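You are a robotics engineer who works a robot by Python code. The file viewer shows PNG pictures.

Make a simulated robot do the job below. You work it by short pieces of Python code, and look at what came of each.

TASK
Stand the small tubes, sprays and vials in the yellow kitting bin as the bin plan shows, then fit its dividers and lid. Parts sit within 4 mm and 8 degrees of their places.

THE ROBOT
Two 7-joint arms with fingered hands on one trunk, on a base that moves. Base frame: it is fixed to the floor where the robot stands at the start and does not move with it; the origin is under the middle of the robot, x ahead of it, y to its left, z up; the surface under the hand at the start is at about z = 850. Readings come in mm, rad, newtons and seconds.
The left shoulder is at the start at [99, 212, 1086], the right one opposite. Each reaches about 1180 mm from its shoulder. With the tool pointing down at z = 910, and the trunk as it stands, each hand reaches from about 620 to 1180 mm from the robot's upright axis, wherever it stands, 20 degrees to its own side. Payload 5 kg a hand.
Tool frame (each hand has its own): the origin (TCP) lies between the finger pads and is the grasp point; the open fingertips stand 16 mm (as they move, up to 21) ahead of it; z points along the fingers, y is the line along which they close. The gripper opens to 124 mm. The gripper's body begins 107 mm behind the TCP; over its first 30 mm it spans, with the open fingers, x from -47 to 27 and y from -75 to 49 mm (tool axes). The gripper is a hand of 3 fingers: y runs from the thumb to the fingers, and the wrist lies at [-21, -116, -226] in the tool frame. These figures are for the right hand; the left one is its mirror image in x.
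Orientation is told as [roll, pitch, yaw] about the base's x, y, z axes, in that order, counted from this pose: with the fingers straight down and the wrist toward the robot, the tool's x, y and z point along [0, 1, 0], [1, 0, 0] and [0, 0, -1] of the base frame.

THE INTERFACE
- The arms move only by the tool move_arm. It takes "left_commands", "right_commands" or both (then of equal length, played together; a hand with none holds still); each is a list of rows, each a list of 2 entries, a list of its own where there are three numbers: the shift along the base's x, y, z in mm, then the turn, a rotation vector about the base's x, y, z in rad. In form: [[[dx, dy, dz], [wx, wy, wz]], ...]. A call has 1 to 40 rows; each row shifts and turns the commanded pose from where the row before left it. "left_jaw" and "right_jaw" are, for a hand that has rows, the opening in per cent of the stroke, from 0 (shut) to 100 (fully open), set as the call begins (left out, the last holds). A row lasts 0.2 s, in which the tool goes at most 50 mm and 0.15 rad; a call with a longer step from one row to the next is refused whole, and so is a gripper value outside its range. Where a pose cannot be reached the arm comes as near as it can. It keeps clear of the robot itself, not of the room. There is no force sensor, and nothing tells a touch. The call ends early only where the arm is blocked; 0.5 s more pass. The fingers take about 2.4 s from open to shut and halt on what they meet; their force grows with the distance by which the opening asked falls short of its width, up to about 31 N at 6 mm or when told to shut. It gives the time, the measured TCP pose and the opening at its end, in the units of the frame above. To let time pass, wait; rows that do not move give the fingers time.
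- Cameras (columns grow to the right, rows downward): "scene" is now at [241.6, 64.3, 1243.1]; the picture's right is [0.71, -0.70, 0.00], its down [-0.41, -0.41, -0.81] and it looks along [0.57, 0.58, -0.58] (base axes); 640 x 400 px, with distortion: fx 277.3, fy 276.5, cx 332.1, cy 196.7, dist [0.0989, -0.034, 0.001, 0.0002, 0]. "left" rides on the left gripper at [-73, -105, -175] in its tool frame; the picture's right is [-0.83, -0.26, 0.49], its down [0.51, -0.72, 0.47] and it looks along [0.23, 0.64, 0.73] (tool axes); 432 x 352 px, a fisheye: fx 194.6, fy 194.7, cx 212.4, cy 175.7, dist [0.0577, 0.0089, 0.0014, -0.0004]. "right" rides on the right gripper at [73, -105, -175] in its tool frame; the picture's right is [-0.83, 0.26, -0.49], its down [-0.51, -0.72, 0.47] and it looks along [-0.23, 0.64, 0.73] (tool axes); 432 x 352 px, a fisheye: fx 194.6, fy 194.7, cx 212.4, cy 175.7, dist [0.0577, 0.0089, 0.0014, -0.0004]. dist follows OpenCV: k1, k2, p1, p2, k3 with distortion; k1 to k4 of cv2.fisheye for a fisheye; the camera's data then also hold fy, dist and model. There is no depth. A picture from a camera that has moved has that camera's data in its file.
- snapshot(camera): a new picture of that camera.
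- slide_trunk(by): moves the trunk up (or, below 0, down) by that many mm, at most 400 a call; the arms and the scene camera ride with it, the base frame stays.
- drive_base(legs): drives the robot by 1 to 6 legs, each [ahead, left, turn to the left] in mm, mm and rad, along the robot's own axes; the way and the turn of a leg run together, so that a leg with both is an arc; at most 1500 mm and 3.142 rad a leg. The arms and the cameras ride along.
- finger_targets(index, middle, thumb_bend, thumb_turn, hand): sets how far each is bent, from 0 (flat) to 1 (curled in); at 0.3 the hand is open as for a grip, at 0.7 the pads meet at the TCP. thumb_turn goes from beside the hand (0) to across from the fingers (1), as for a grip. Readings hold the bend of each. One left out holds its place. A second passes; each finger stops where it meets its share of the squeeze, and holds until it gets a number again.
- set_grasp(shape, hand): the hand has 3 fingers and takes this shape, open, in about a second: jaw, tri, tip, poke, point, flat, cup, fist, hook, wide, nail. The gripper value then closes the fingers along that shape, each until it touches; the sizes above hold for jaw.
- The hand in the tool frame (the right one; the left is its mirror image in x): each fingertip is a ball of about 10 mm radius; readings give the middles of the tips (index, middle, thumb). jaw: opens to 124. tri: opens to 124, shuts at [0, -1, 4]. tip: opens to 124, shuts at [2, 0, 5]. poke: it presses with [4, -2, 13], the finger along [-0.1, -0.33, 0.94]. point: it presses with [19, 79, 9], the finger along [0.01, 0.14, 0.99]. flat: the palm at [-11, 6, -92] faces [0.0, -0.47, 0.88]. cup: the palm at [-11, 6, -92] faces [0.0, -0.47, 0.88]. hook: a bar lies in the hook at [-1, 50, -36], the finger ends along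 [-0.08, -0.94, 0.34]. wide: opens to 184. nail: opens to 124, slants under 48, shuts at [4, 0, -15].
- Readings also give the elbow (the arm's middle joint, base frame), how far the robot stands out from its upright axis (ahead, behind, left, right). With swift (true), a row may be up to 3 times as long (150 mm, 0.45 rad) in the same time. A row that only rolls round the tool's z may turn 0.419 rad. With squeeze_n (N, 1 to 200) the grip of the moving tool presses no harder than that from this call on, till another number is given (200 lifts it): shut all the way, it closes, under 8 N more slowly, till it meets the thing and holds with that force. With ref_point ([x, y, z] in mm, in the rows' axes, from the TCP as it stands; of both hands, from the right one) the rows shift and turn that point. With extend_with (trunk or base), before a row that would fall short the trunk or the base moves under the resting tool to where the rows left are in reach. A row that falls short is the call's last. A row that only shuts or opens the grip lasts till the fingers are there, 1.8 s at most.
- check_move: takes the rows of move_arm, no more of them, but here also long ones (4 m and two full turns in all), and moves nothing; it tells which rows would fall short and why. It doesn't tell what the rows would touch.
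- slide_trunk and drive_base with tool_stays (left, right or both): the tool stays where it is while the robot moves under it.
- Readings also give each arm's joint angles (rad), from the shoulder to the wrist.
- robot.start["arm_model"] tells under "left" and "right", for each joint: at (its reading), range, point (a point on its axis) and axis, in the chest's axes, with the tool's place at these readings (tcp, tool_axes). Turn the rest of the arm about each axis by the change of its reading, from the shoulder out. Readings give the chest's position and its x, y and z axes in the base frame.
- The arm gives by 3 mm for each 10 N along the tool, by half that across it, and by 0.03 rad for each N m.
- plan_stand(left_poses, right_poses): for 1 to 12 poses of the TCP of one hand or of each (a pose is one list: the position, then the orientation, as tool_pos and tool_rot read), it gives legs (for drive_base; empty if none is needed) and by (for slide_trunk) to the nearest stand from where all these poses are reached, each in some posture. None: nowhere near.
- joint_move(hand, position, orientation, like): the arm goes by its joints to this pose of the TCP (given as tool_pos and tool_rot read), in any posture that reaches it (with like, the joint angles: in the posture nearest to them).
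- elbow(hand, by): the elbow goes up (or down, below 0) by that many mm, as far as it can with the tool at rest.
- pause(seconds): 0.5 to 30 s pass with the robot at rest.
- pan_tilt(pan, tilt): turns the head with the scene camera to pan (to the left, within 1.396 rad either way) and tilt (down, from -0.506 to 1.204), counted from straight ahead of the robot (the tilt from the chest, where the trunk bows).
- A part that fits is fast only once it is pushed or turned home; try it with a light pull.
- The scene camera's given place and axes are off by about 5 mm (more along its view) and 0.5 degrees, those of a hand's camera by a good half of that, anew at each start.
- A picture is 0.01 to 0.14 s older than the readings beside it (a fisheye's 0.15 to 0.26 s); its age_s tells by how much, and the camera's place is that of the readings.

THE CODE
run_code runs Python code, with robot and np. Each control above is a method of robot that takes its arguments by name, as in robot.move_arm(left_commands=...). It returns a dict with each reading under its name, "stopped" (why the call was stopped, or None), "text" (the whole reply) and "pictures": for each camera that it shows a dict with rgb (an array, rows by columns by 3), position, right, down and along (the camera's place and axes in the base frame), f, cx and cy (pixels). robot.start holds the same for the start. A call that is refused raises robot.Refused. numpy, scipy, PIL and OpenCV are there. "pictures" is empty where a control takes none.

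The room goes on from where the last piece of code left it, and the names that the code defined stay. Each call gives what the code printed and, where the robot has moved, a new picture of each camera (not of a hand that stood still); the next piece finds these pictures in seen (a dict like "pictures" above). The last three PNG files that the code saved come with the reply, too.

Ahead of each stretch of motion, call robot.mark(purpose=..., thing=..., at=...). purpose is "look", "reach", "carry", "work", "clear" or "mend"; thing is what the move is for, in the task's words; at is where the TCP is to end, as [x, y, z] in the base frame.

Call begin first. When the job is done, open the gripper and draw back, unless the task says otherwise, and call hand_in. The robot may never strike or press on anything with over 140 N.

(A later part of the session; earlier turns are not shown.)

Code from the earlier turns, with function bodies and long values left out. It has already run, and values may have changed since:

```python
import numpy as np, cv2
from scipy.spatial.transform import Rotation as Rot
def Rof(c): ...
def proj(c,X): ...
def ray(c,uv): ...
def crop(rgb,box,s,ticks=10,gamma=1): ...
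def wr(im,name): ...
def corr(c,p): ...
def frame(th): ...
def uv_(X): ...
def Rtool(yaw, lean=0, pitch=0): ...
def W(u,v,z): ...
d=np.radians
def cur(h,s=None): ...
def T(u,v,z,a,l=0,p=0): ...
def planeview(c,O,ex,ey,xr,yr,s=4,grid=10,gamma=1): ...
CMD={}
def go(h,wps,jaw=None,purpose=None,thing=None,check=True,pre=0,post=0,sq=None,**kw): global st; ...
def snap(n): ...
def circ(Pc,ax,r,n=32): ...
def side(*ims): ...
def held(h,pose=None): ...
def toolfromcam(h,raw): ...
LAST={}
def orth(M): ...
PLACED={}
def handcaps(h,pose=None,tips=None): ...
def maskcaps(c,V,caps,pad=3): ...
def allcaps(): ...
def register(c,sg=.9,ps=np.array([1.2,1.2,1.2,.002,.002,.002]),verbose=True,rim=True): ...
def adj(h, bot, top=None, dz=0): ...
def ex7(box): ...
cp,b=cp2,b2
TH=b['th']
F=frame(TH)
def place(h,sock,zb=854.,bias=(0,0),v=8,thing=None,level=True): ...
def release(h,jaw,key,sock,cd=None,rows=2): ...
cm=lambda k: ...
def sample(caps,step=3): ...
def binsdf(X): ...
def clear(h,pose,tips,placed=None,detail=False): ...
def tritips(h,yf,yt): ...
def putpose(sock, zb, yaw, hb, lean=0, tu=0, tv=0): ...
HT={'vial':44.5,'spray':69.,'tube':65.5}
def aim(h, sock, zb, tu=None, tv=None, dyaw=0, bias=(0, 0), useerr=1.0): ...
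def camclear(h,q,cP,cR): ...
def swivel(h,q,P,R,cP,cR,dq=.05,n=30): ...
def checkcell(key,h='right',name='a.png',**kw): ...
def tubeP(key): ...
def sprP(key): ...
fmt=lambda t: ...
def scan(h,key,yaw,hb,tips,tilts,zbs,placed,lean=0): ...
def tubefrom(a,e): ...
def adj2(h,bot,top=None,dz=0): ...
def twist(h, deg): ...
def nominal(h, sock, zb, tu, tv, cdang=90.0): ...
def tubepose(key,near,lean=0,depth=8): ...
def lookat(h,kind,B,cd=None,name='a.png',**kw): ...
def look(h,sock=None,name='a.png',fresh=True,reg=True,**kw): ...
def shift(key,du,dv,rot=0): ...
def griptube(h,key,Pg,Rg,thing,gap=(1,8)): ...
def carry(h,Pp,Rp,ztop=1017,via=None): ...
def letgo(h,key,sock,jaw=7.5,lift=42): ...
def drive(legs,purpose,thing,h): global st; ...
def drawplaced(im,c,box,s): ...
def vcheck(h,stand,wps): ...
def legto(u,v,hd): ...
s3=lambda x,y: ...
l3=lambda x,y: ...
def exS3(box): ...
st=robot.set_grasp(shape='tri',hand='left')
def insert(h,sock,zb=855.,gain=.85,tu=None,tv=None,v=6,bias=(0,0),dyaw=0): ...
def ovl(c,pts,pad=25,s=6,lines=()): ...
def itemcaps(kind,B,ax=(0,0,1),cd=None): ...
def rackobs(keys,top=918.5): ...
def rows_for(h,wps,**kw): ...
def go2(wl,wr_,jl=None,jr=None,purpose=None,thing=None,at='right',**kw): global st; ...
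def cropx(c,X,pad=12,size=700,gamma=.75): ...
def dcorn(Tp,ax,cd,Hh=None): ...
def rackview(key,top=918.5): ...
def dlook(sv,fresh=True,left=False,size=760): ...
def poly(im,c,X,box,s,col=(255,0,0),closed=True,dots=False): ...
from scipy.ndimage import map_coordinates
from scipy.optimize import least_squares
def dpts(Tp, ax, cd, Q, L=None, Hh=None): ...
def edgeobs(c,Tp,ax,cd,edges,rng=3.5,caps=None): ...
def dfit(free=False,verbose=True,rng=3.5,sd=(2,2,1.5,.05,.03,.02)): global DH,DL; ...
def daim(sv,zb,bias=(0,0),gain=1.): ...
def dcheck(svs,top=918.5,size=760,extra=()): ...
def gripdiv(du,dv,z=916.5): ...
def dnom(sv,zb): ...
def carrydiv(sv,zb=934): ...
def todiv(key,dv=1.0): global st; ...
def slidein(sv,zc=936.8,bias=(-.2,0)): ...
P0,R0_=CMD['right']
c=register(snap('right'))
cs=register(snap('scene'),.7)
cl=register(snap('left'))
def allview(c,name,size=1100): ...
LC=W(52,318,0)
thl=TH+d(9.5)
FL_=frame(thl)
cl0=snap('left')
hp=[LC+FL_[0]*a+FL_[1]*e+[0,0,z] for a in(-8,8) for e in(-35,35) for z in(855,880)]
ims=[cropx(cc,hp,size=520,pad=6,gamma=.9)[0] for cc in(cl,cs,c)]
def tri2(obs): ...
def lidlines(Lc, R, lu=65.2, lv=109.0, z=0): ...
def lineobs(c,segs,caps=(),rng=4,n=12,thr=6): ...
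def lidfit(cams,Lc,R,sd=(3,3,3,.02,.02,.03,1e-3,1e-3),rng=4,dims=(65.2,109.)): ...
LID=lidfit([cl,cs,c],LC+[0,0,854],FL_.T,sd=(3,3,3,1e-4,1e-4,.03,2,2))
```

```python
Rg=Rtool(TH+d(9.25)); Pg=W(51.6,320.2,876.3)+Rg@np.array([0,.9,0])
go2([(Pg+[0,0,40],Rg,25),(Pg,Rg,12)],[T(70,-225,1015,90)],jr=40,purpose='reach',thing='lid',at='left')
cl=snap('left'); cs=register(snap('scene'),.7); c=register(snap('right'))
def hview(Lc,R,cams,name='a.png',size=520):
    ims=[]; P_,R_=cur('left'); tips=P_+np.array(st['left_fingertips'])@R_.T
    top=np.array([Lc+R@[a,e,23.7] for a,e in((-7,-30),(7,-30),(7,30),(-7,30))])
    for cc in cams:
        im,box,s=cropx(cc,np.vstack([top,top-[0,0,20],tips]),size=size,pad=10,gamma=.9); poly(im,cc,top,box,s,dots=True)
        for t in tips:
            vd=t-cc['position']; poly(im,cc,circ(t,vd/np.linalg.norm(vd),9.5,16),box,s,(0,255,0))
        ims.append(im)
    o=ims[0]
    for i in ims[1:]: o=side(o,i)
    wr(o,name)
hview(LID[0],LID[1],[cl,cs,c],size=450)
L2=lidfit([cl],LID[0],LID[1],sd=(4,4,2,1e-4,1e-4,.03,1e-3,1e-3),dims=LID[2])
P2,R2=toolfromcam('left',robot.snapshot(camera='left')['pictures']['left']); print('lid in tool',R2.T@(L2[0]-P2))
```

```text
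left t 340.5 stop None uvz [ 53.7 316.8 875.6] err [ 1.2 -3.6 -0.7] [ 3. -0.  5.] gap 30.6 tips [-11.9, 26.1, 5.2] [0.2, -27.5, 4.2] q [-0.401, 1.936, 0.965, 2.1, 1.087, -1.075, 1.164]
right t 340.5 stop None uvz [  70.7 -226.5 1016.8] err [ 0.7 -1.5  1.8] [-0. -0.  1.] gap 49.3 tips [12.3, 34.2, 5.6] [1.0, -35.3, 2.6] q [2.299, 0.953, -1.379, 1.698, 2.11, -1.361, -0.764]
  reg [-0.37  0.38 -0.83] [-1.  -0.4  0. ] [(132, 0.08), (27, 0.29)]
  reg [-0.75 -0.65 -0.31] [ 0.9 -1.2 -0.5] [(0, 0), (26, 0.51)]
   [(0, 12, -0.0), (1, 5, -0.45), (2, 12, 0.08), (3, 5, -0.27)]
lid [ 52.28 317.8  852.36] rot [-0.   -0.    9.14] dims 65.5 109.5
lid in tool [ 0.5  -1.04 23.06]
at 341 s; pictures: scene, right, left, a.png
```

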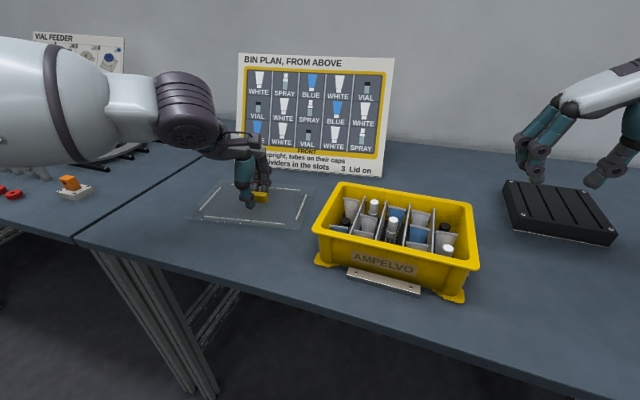

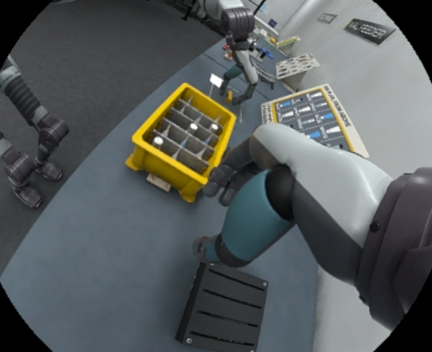

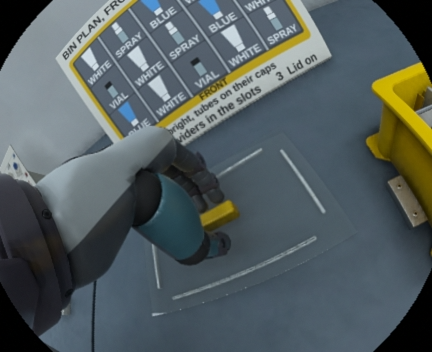

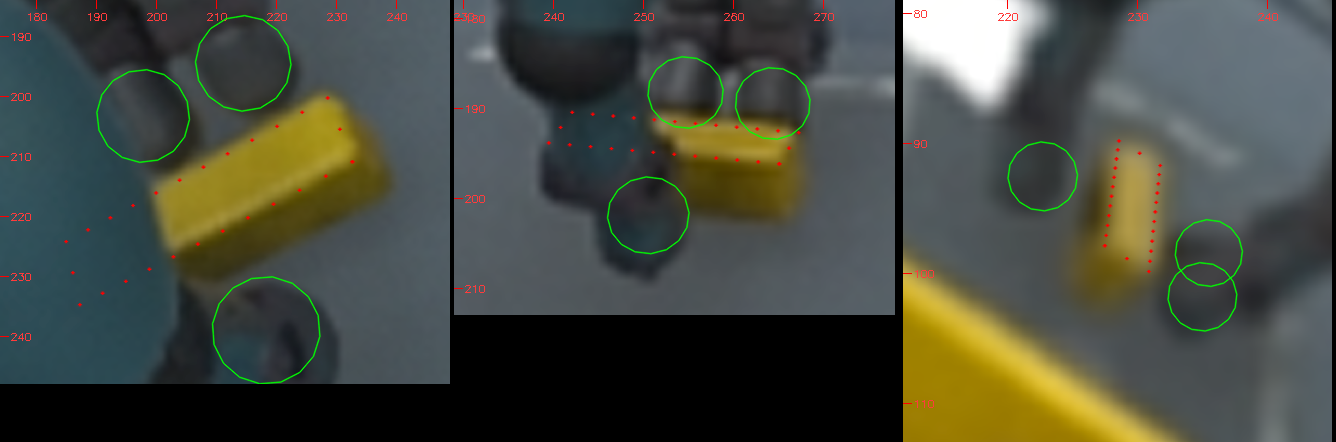

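```python
h='left'
go(h,[],jaw=0,sq=22,post=1,purpose='reach',thing='lid')
print(st['left_fingertips'])
raw=robot.snapshot(camera='left')['pictures']['left']; cl=corr(raw,cp[1]); P2,R2=toolfromcam('left',raw)
L2=lidfit([cl],L2[0],L2[1],sd=(4,4,2,.005,.005,.03,1e-3,1e-3),dims=LID[2]); print('lid in tool',R2.T@(L2[0]-P2))
LH=(R2.T@(L2[0]-P2),R2.T@L2[1])
```

```text
left t 341.3 stop None uvz [ 53.8 317.  875.8] err [ 1.3 -3.3 -0.5] [ 2. -1.  5.] gap 14.3 tips [-11.2, 16.6, 4.5] [0.3, -18.9, 4.0] q [-0.4, 1.936, 0.965, 2.1, 1.089, -1.075, 1.162]
[[-11.2, 16.6, 4.5], [11.9, 17.0, 5.1], [0.3, -18.9, 4.0]]
   [(0, 12, 0.02), (1, 5, -0.09), (2, 12, 0.02), (3, 6, -0.07)]
lid [ 52.25 318.48 852.29] rot [-0.07 -0.08  9.27] dims 65.5 109.5
lid in tool [ 0.93 -1.11 23.36]
at 341 s; pictures: scene, left
```

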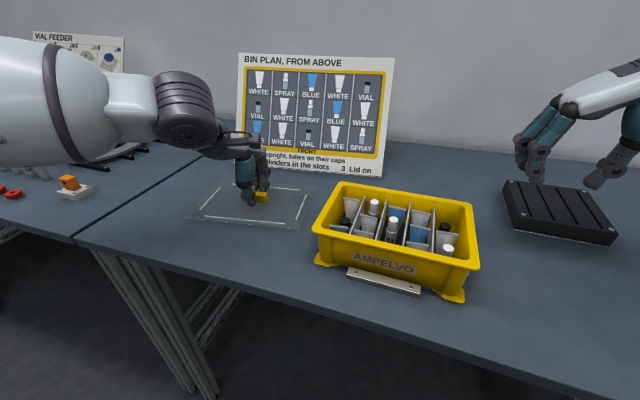

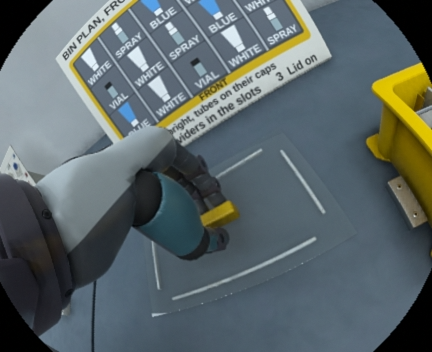

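```python
P0,R0_=CMD[h]
Rn=Rtool(TH); Pn=W(1.1,0.3,972)
go(h,[(P0+[0,0,25],R0_,10),(P0+[0,0,118],R0_,25),(np.r_[Pn[:2],996],Rn,35),(Pn,Rn,10)],purpose='carry',thing='lid',blend=35,acc=10)
def lidlook(fresh=True,fit=True,sd=(3,3,2,.03,.03,.03,1e-3,1e-3),rng=3.5):
    global LH
    if fresh:
        raw=robot.snapshot(camera='left')['pictures']['left']; cl=corr(raw,cp[1]); P_,R_=toolfromcam('left',raw)
        c2=register(cl); dR=Rof(c2).T@Rof(cl); P_=c2['position']+dR@(P_-cl['position']); R_=dR@R_
        LAST.update(cl=c2,sc=register(snap('scene'),.7),cr=register(snap('right')),pose=(P_,R_))
    P_,R_=LAST['pose']; Lc,R=P_+R_@LH[0],R_@LH[1]; cams=[LAST['cl'],LAST['sc'],LAST['cr']]
    print('predicted',uv_(Lc),np.degrees(F@Rot.from_matrix(R@F).as_rotvec()))
    if fit: Lc,R,_=lidfit(cams,Lc,R,sd=sd,rng=rng,dims=LID[2])
    LAST['lid']=(Lc,R)
    for cc,nm in zip(cams,'abc'):
        pl_=np.array([Lc+R@[a,e,3] for a,e in((-82,-126),(82,-126),(82,126),(-82,126))])
        im,box,s=cropx(cc,pl_,size=950,pad=8,gamma=.9); poly(im,cc,pl_,box,s,(0,0,255),dots=True)
        for a,e in lidlines(Lc,R,*LID[2]): poly(im,cc,[a,e],box,s,closed=False,dots=True)
        wr(im,nm+'.png')
    print('pose-cmd',F@(P_-CMD['left'][0]),'read-cmd',F@(cur('left')[0]-CMD['left'][0]))
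lidlook()
```

```text
left t 345.7 stop None uvz [ -0.7  -1.1 969.9] err [-1.8 -1.4 -2.1] [ 1. -2. -0.] gap 10.5 tips [-12.4, 14.1, 5.1] [-0.8, -15.9, 3.2] q [-0.332, 2.501, 1.166, 2.208, 1.279, -1.23, 1.595]
  reg [ 0.07 -0.04 -0.12] [-0.   0.1 -0.1] [(994, 0.25), (0, 0)]
  reg [ 0.16  0.01 -0.05] [-0.   0.3 -0. ] [(122, 0.59), (0, 0)]
  reg [0. 0. 0.] [0. 0. 0.] [(0, 0), (0, 0)]
predicted [ -0.41   0.61 948.71] [-0.09 -0.12 -0.25]
   [(0, 12, 0.25), (1, 5, -0.01), (2, 12, 0.26), (3, 6, -0.16)]
   [(0, 12, -0.26), (1, 8, -0.31), (2, 12, 0.17), (3, 12, -0.62)]
   [(0, 12, 0.12), (1, 9, 0.0), (2, 12, -0.12), (3, 8, 0.16)]
lid [ -2.64   0.38 949.3 ] rot [ 0.06  1.13 -0.24] dims 65.5 109.5
pose-cmd [-0.39 -0.65  0.07] read-cmd [-1.84 -1.44 -2.1 ]
at 346 s; pictures: scene, left, a.png, b.png, c.png
```

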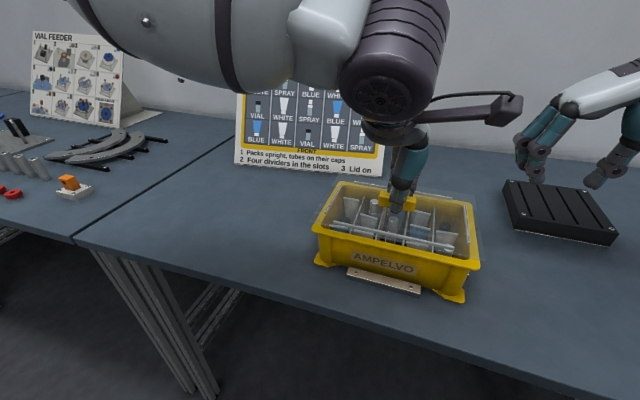

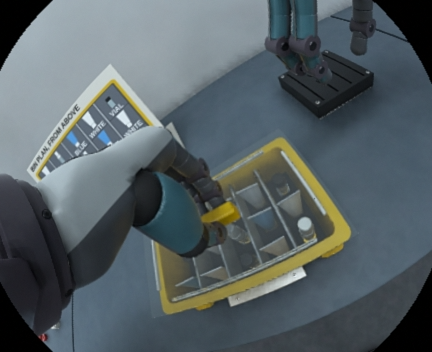

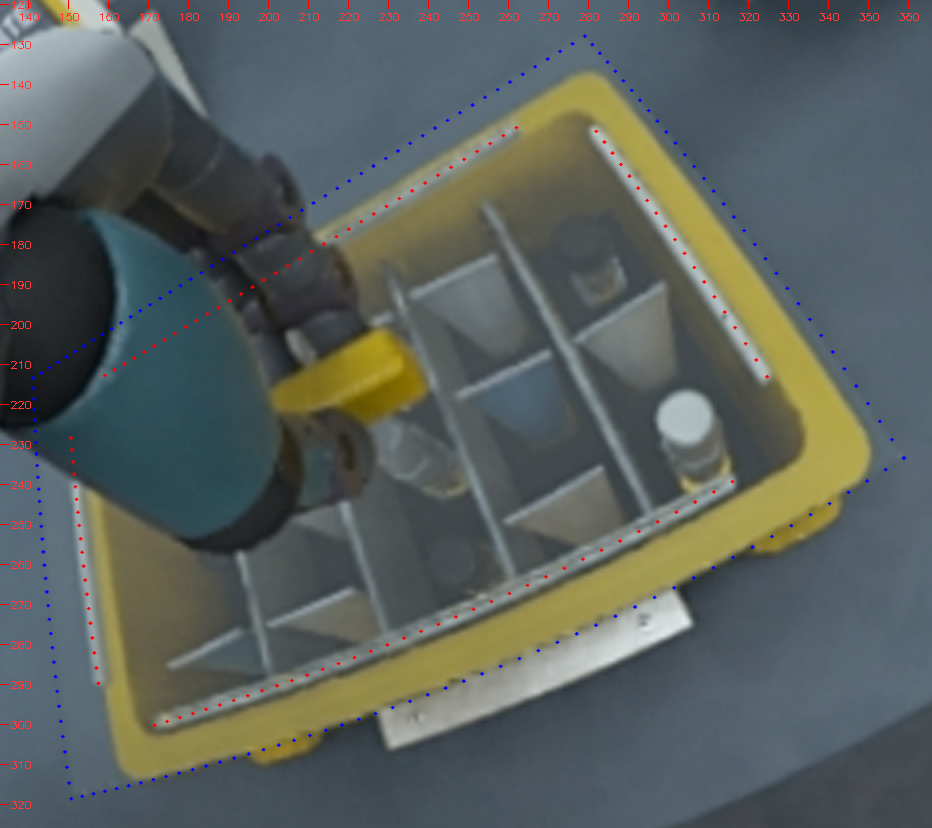

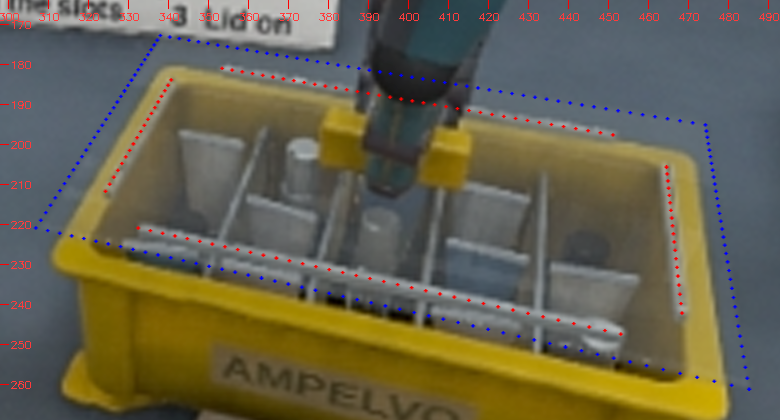

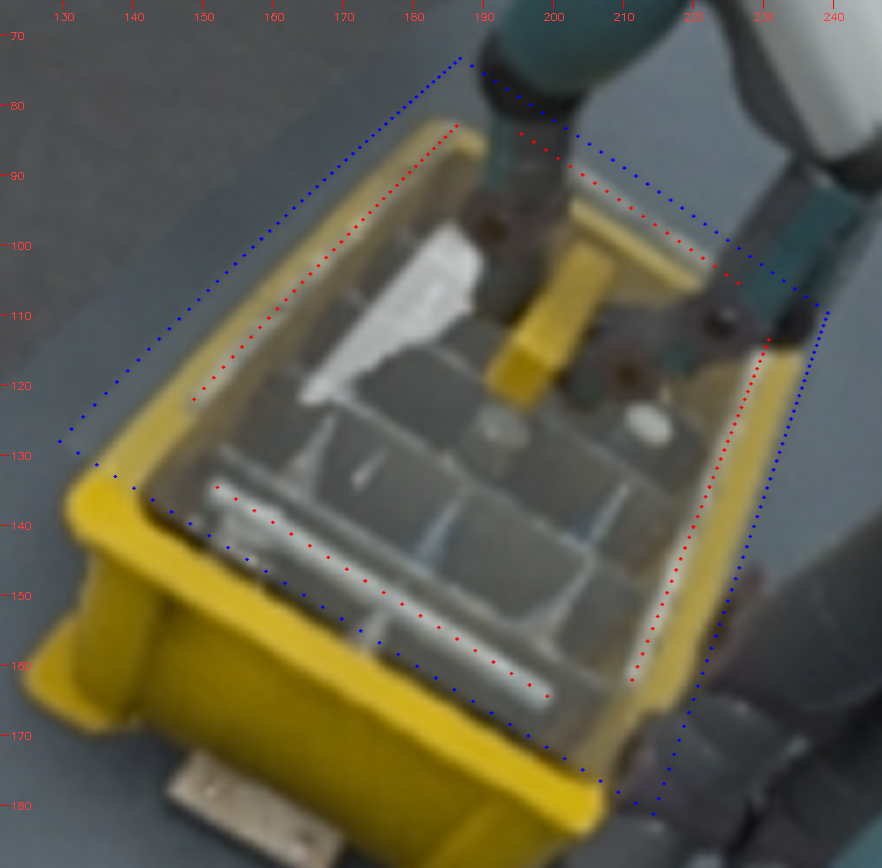

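```python
def rim2obs(c,avoid,caps,rng=2.5):
    img=c['rgb'].astype(float); Y=(img[...,0]+img[...,1])/2-img[...,2]; Lm=(img[...,0]+img[...,1])/2; out=[]; cu=uv_(c['position']); H_,W_=Y.shape
    av=np.vstack([proj(c,np.linspace(a,e,80)) for a,e in avoid]) if avoid else np.zeros((0,2))
    for axi,keys,L in((0,('iu','ou'),100),(1,('iv','ov'),56)):
        for sg in(-1,1):
            for kind in keys:
                for t in np.linspace(-L,L,int(L/5)):
                    q=np.zeros(3); q[axi]=sg*b[kind]; q[1-axi]=t; q[2]=b['zr']; X=W(*q); inw=F[axi]*sg*(1 if kind[0]=='i' else -1)
                    v=X-c['position']
                    if maskcaps(c,(v/np.linalg.norm(v))[None,None],caps,pad=7)[0,0]: continue
                    p=proj(c,np.array([X,X+F[1-axi],X+inw])); tg=p[1]-p[0]; tg/=np.linalg.norm(tg); nn=np.array([-tg[1],tg[0]]); nn*=np.sign(nn@(p[2]-p[0]))
                    if not(6<p[0,0]<W_-6 and 6<p[0,1]<H_-6): continue
                    if len(av) and np.linalg.norm(av-p[0],axis=1).min()<3.5: continue
                    s=np.arange(-rng-1,rng+1.01,.25); S=p[0]+s[:,None,None]*nn+np.arange(-2,2.1,.8)[None,:,None]*tg
                    y=map_coordinates(Lm,[S[...,1],S[...,0]],order=1).mean(1); sc=y[7:-1]-y[1:-7]; i=np.argmax(sc); ss=s[4:-4]
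                    if sc[i]<12 or i in(0,len(sc)-1): continue
                    w=np.maximum(sc-.5*sc[i],0)*(abs(ss-ss[i])<1.4); out.append(((axi,sg,kind),X,p[0]+nn*(w@ss)/w.sum(),nn))
    return out
def register2(c,avoid=(),ps=np.array([1.2,1.2,1.2,.002,.002,.002])):
    p=np.zeros(6); caps=handcaps('left')+handcaps('right')
    for it in range(2):
        O=rim2obs(corr(c,p),avoid,caps,3 if it==0 else 2); X=np.array([o[1] for o in O]); Pp=np.array([o[2] for o in O]); N=np.array([o[3] for o in O])
        f=lambda p:((proj(corr(c,p),X)-Pp)*N).sum(1)
        p=least_squares(lambda p:np.r_[f(p)/.4*.6,p/ps],p,x_scale=ps,loss='soft_l1').x
    r=f(p); print(' reg2',p[:3],(p[3:]*1000).round(1),[(k[2]+('+' if k[1]>0 else '-'),sum(o[0]==k for o in O),round(float(np.median([x for o,x in zip(O,r) if o[0]==k])),2)) for k in sorted({o[0] for o in O})])
    return corr(c,p)
print('test on lid-free pictures'); register2(c); register2(cs)
def lidlook(fresh=True,sd=(3,3,2,.03,.03,.03,1e-3,1e-3),rng=3.5,guess=None):
    if fresh:
        raw=robot.snapshot(camera='left')['pictures']['left']; LAST.update(raw=raw,cams0=[corr(raw,cp[1]),snap('scene'),snap('right')])
    raw=LAST['raw']; cl=LAST['cams0'][0]; P_,R_=toolfromcam('left',raw); Lc,R=guess or (P_+R_@LH[0],R_@LH[1])
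    av=lidlines(Lc,R,*LID[2]); cams=[register2(cc,av) for cc in LAST['cams0']]; c2=cams[0]
    dR=Rof(c2).T@Rof(cl); P_=c2['position']+dR@(P_-cl['position']); R_=dR@R_; LAST.update(pose=(P_,R_),cams=cams)
    if guess is None: Lc,R=P_+R_@LH[0],R_@LH[1]
    print('predicted',uv_(Lc),np.degrees(F@Rot.from_matrix(R@F).as_rotvec()))
    Lc,R,_=lidfit(cams,Lc,R,sd=sd,rng=rng,dims=LID[2]); LAST['lid']=(Lc,R)
    for cc,nm in zip(cams,'abc'):
        pl_=np.array([Lc+R@[a,e,3] for a,e in((-82,-126),(82,-126),(82,126),(-82,126))])
        im,box,s=cropx(cc,pl_,size=950,pad=8,gamma=.9)
        for hu,hv in((b['iu'],b['iv']),(b['ou'],b['ov'])): poly(im,cc,[W(-hu,-hv,931),W(hu,-hv,931),W(hu,hv,931),W(-hu,hv,931)],box,s,(0,0,255),dots=True)
        for a,e in lidlines(Lc,R,*LID[2]): poly(im,cc,[a,e],box,s,closed=False,dots=True)
        wr(im,nm+'.png')
    print('in tool',R_.T@(Lc-P_),'pose-cmd',F@(P_-CMD['left'][0]),'read-cmd',F@(cur('left')[0]-CMD['left'][0]))
lidlook()
```

```text
test on lid-free pictures
 reg2 [-0.31 -0.34  1.49] [ 0.7 -0.3 -0.5] [('iu-', 19, -0.18), ('ou-', 20, -0.04), ('iu+', 13, -0.26), ('ou+', 12, 0.02), ('iv-', 11, 0.08), ('ov-', 11, 0.06), ('iv+', 4, 0.27), ('ov+', 4, 0.01)]
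 reg2 [ 0.12 -0.2   0.68] [-0.8 -0.4 -0.5] [('iu-', 20, 0.13), ('ou-', 20, 0.19), ('iu+', 14, -0.11), ('ou+', 14, 0.01), ('iv-', 11, -0.33), ('ov-', 11, -0.31), ('iv+', 11, -0.23), ('ov+', 11, -0.22)]
 reg2 [ 0.37  0.31 -0.14] [-0.9  0.2 -0.5] [('iu-', 20, -0.49), ('ou-', 20, -0.47), ('iu+', 1, -0.63), ('ou+', 1, 0.14), ('iv-', 1, -0.77), ('ov-', 11, -0.04), ('iv+', 5, -0.19), ('ov+', 1, -0.61)]
 reg2 [-0.22 -0.07 -0.42] [-2.3 -0.6  0.1] [('iu-', 20, 0.2), ('ou-', 20, 0.35), ('iu+', 12, -0.37), ('ou+', 2, -0.01), ('iv-', 2, -0.72), ('ov-', 11, -0.21), ('iv+', 2, -0.55), ('ov+', 11, -0.26)]
 reg2 [-0.1  -0.67  0.77] [ 0.5 -0.5 -0.5] [('iu-', 2, -0.58), ('ou-', 20, -0.01), ('ou+', 13, 0.07), ('iv-', 11, 0.04), ('ov-', 11, 0.09), ('iv+', 4, -0.12)]
predicted [ -0.93   0.58 948.33] [-0.1  -0.08 -0.21]
   [(0, 12, 0.1), (1, 5, 0.0), (2, 12, -0.03), (3, 6, -0.17)]
   [(0, 12, -0.11), (1, 8, -0.06), (2, 12, 0.34), (3, 12, -0.52)]
   [(0, 12, 0.1), (1, 9, -0.04), (2, 12, 0.07), (3, 8, 0.46)]
lid [ -3.28   0.72 948.87] rot [-0.11  1.13 -0.22] dims 65.5 109.5
in tool [ 1.08 -3.46 22.83] pose-cmd [-0.9  -0.69 -0.31] read-cmd [-1.84 -1.44 -2.1 ]
at 346 s; pictures: a.png, b.png, c.png
```

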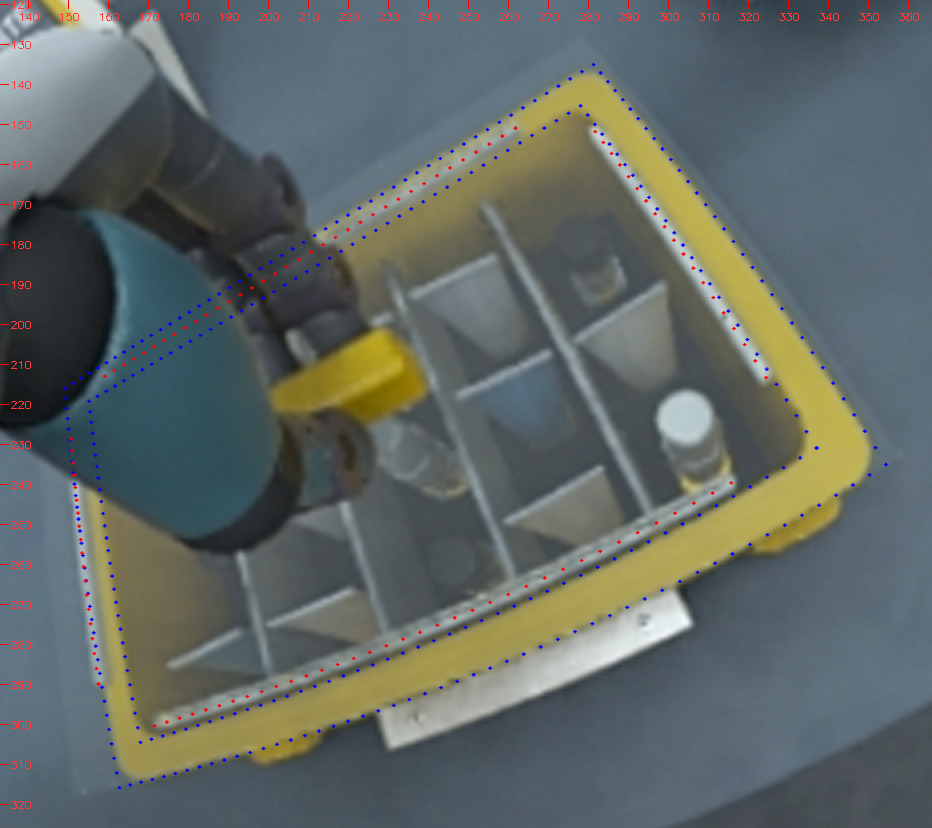

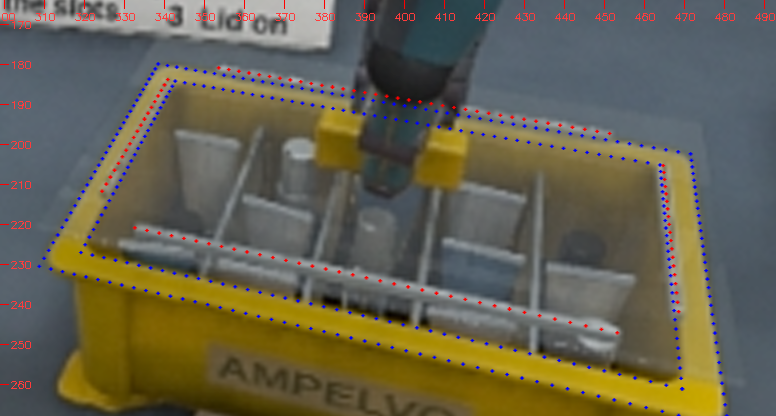

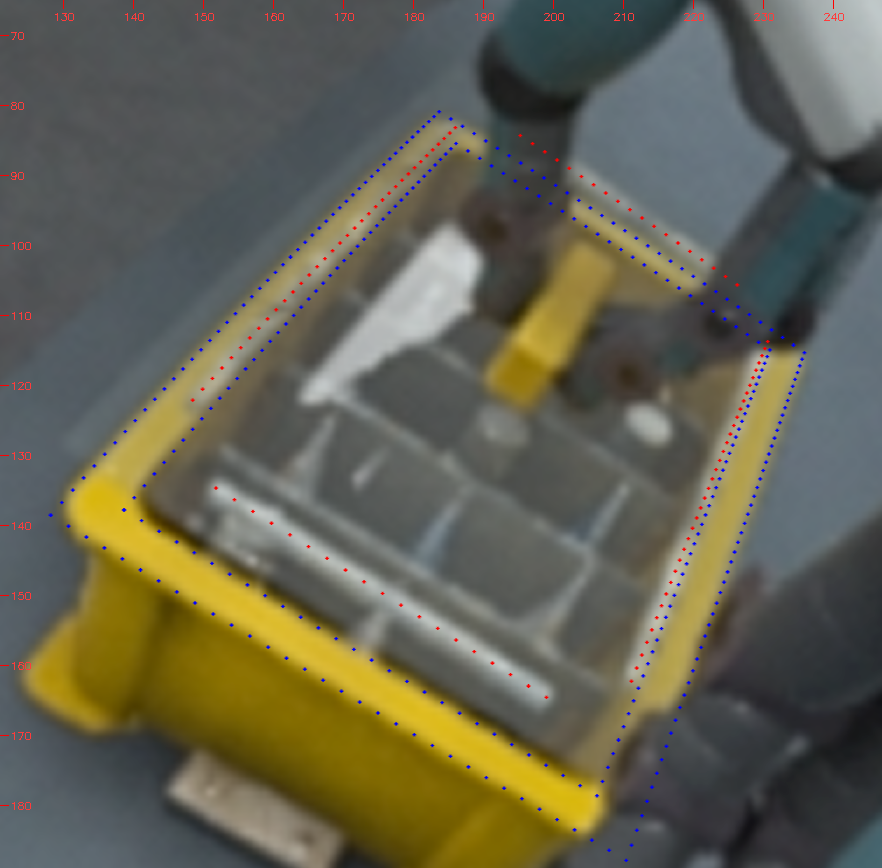

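```python
def lidaim(z,gain=1.,bias=(0,0)):
    Lc,R=LAST['lid']; P_,R_=LAST['pose']; P0,R0_=CMD['left']
    dR=Rot.from_rotvec(Rot.from_matrix(F.T@R.T).as_rotvec()*gain).as_matrix()
    return W(bias[0],bias[1],z)+dR@(P_-Lc)+(P0-P_),dR@R0_
Lc,R=LAST['lid']; P_,R_=LAST['pose']; LH=(R_.T@(Lc-P_),R_.T@R)
p=lidaim(937.5,bias=(-.3,0)); print(uv_(p[0]))
go('left',[p],purpose='carry',thing='lid',v=5)
lidlook()
```

```text
[  3.63  -0.46 960.69]
left t 346.7 stop None uvz [  3.5  -2.2 959.6] err [-0.1 -1.8 -1.1] [ 5.  6. -4.] gap 10.5 tips [-12.4, 14.1, 5.1] [-0.8, -15.9, 3.2] q [-0.346, 2.512, 1.15, 2.21, 1.243, -1.225, 1.618]
 reg2 [-0.69 -0.2  -1.93] [-1.8 -0.6  2.2] [('iu-', 20, -0.25), ('ou-', 16, -0.28), ('iu+', 1, -1.03), ('ou+', 8, 0.27), ('iv-', 1, -0.63), ('ov-', 11, -0.14), ('iv+', 1, -0.33), ('ov+', 6, -0.46)]
 reg2 [-0.24  0.28 -0.63] [-1.1 -0.4  0.1] [('iu-', 20, 0.28), ('ou-', 20, 0.27), ('iu+', 2, -0.52), ('ou+', 2, 0.16), ('iv-', 1, -0.71), ('ov-', 11, -0.13), ('iv+', 1, -0.55), ('ov+', 11, -0.16)]
 reg2 [-0.24 -0.52  0.83] [ 0.3 -0.4 -0.2] [('iu-', 1, -0.33), ('ou-', 20, 0.04), ('ou+', 10, 0.11), ('iv-', 2, 0.03), ('ov-', 11, 0.03)]
predicted [  0.29  -1.01 938.64] [ 0.11  0.39 -0.13]
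   [(0, 12, -0.17), (1, 5, 0.05), (2, 12, -0.1), (3, 6, -0.23)]
   [(0, 11, 0.13), (1, 8, -0.03), (2, 12, 0.22), (3, 12, -0.31)]
   [(0, 12, 0.06), (1, 9, 0.15), (2, 11, 0.26), (3, 8, 0.71)]
lid [  0.94  -0.97 938.14] rot [-0.    0.13 -0.13] dims 65.5 109.5
in tool [ 1.12 -2.82 23.33] pose-cmd [-0.16 -1.75  0.81] read-cmd [-0.1  -1.77 -1.09]
at 347 s; pictures: scene, left, a.png, b.png, c.png
```

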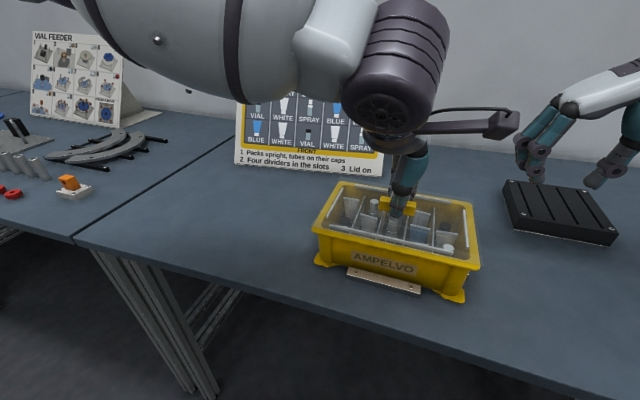

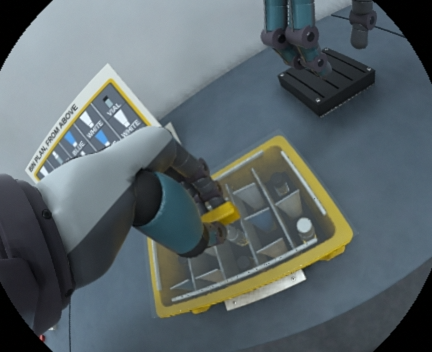

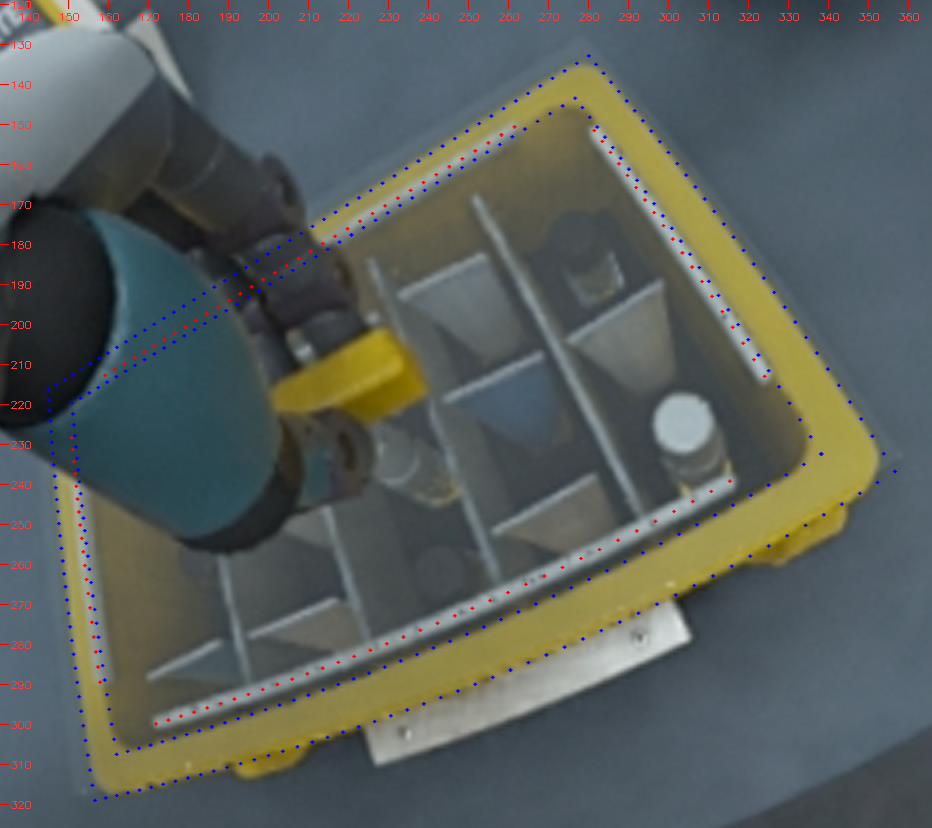

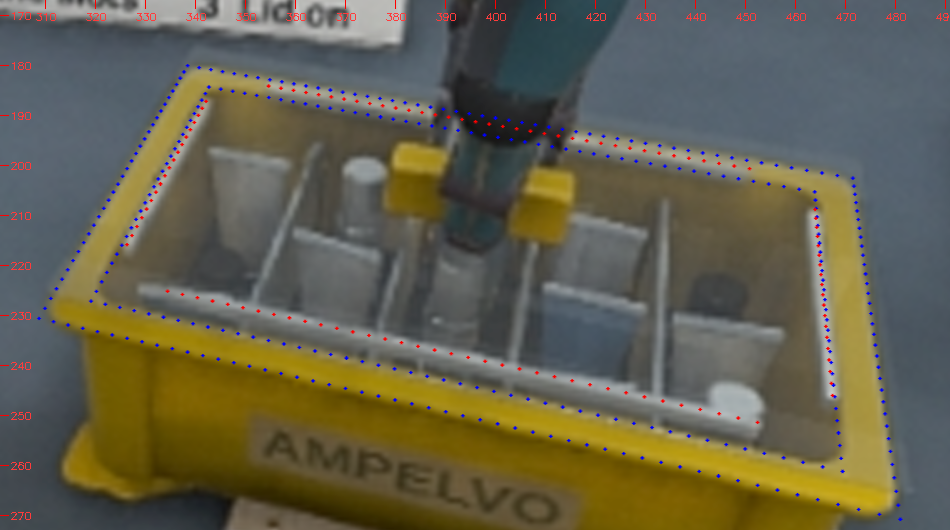

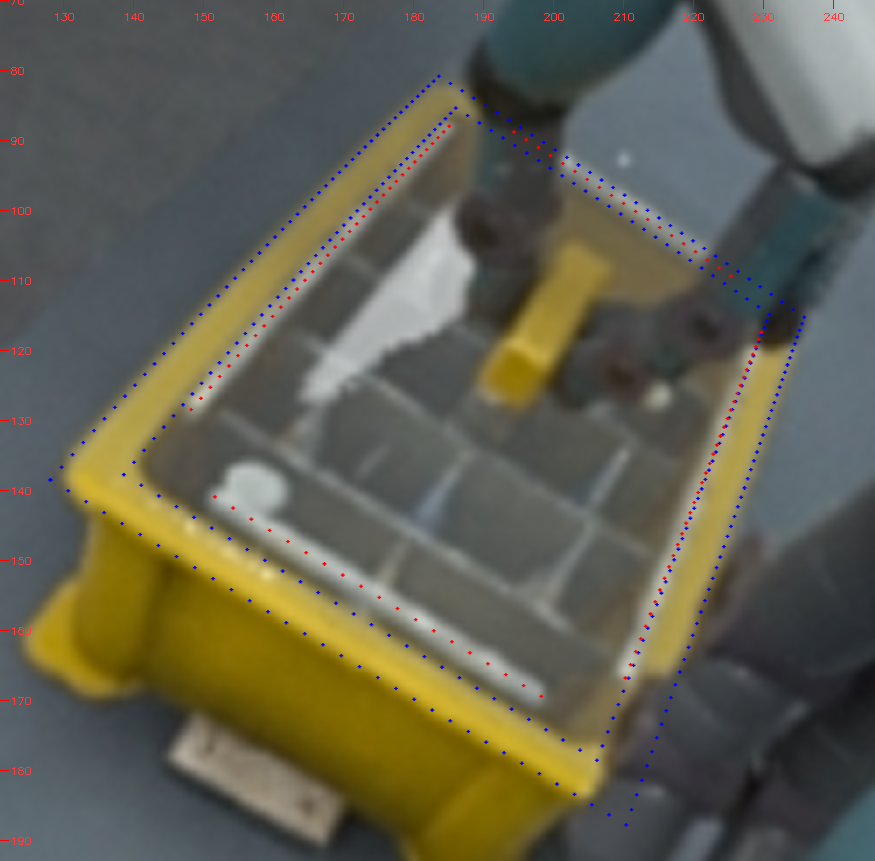

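```python
p1=lidaim(936,bias=(.2,-.1)); p2=lidaim(928,bias=(.2,-.1)); print(uv_(p2[0]))
go('left',[p1,p2],purpose='carry',thing='lid',v=3,blend=1)
lidlook(rng=2.5)
```

```text
[  2.85   0.42 950.56]
left t 347.7 stop None uvz [  2.4  -1.9 953.5] err [-0.5 -2.4  2.9] [ 5. -1.  3.] gap 10.3 tips [-12.4, 14.1, 5.1] [-0.8, -15.9, 3.2] q [-0.351, 2.515, 1.141, 2.217, 1.218, -1.227, 1.642]
 reg2 [-0.43 -0.46  0.09] [-1.6 -0.6  1.1] [('iu-', 12, -0.43), ('ou-', 18, -0.06), ('iu+', 1, -0.89), ('ou+', 8, 0.29), ('iv-', 2, -0.62), ('ov-', 11, -0.15), ('iv+', 1, -0.38), ('ov+', 6, -0.31)]
 reg2 [-0.09 -0.55 -0.19] [-2.3 -0.6  0.4] [('iu-', 2, 0.48), ('ou-', 20, 0.27), ('iu+', 2, -0.65), ('ou+', 14, 0.28), ('iv-', 1, -0.7), ('ov-', 11, -0.19), ('iv+', 1, -0.53), ('ov+', 11, -0.25)]
 reg2 [-0.04 -0.32  0.08] [ 0.4 -0.2 -0.2] [('iu-', 1, -0.5), ('ou-', 19, -0.03), ('ou+', 11, -0.02), ('iv-', 2, 0.02), ('ov-', 11, 0.04)]
predicted [  0.54   0.16 931.02] [ 0.18 -0.02  0.38]
   [(0, 12, 0.09), (1, 5, -0.01), (2, 12, 0.1), (3, 6, -0.28)]
   [(0, 12, -0.28), (1, 8, -0.34), (2, 12, 0.08), (3, 12, -0.09)]
   [(0, 11, -0.11), (1, 9, 0.48), (2, 12, -0.03), (3, 6, -0.04)]
lid [  1.36  -0.04 930.77] rot [-0.41  0.56  0.07] dims 65.5 109.5
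in tool [ 0.87 -2.65 23.09] pose-cmd [ 0.72 -1.46  3.35] read-cmd [-0.49 -2.37  2.94]
at 348 s; pictures: scene, left, a.png, b.png, c.png
```

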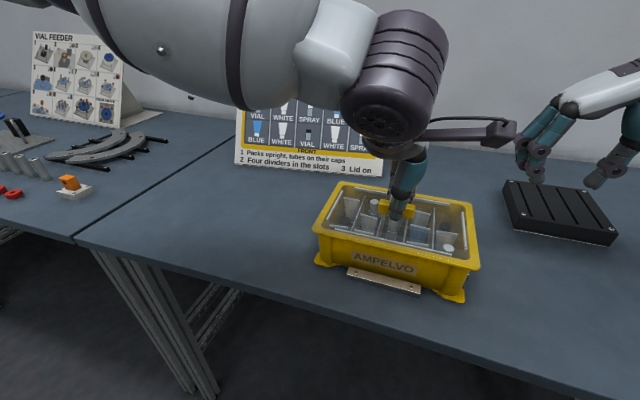

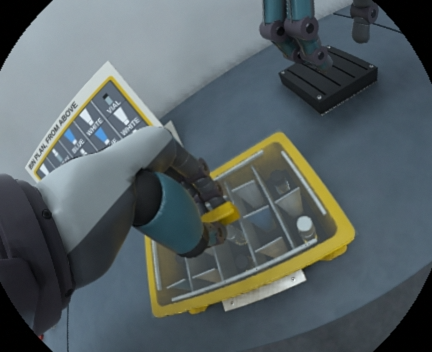

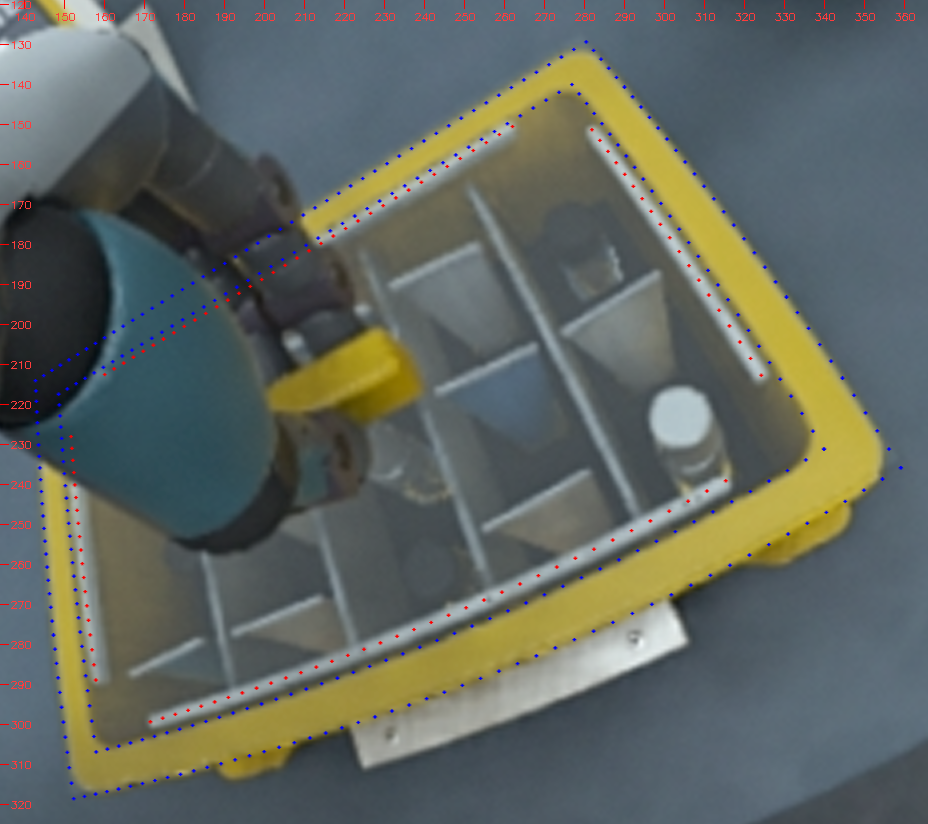

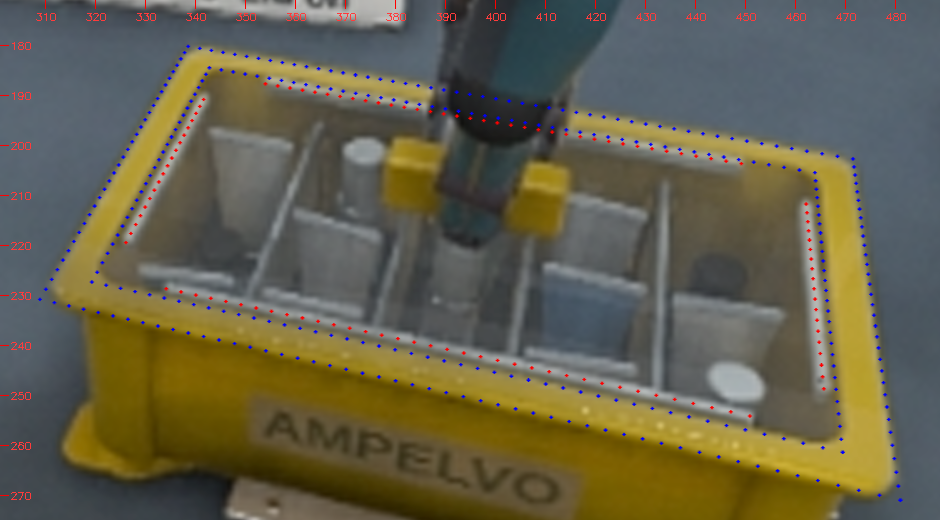

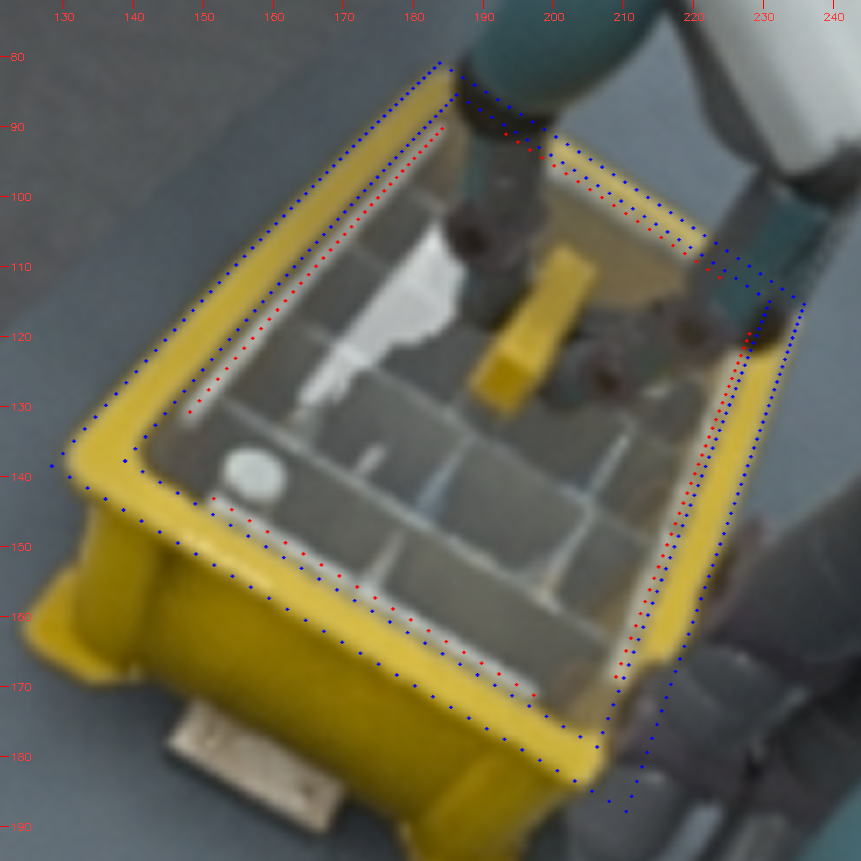

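```python
P0,R0_=CMD['left']
go('left',[(P0-[0,0,6],R0_)],purpose='work',thing='lid',v=3,post=2)
lidlook(rng=2.5,guess=LAST['lid'])
```

```text
left t 348.7 stop None uvz [  2.   -2.  953.2] err [-0.8 -2.5  8.6] [-1.  2.  2.] gap 10.6 tips [-12.4, 14.1, 5.1] [-0.8, -15.9, 3.2] q [-0.353, 2.512, 1.14, 2.217, 1.218, -1.222, 1.644]
 reg2 [-0.46  0.47  0.45] [-2.4 -0.6  0.1] [('iu-', 20, -0.4), ('ou-', 19, -0.35), ('iu+', 1, -0.68), ('ou+', 8, 0.18), ('iv-', 2, -0.66), ('ov-', 11, -0.09), ('iv+', 1, -0.62), ('ov+', 6, -0.16)]
 reg2 [-0.13 -0.5  -0.18] [-2.3 -0.6  0.3] [('iu-', 2, 0.45), ('ou-', 20, 0.19), ('iu+', 2, -0.64), ('ou+', 14, 0.29), ('iv-', 1, -0.7), ('ov-', 11, -0.17), ('iv+', 1, -0.55), ('ov+', 11, -0.24)]
 reg2 [-0.19 -0.82 -0.24] [ 0.7 -0.5 -0.2] [('iu-', 1, -0.51), ('ou-', 20, -0.06), ('ou+', 11, -0.08), ('iv-', 2, -0.02), ('ov-', 11, 0.06), ('ov+', 6, 0.07)]
predicted [  1.36  -0.04 930.77] [-0.41  0.56  0.07]
   [(0, 12, 0.11), (1, 5, -0.19), (2, 12, 0.13), (3, 6, -0.18)]
   [(0, 12, -0.33), (1, 8, -0.24), (2, 12, 0.04), (3, 12, -0.13)]
   [(0, 11, -0.04), (1, 9, 0.3), (2, 12, -0.05), (3, 8, -0.08)]
lid [  1.38   0.01 930.47] rot [-0.36  0.64  0.04] dims 65.5 109.5
in tool [ 1.25 -2.19 23.03] pose-cmd [ 0.31 -1.69  8.98] read-cmd [-0.84 -2.47  8.64]
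at 349 s; pictures: scene, a.png, b.png, c.png
```

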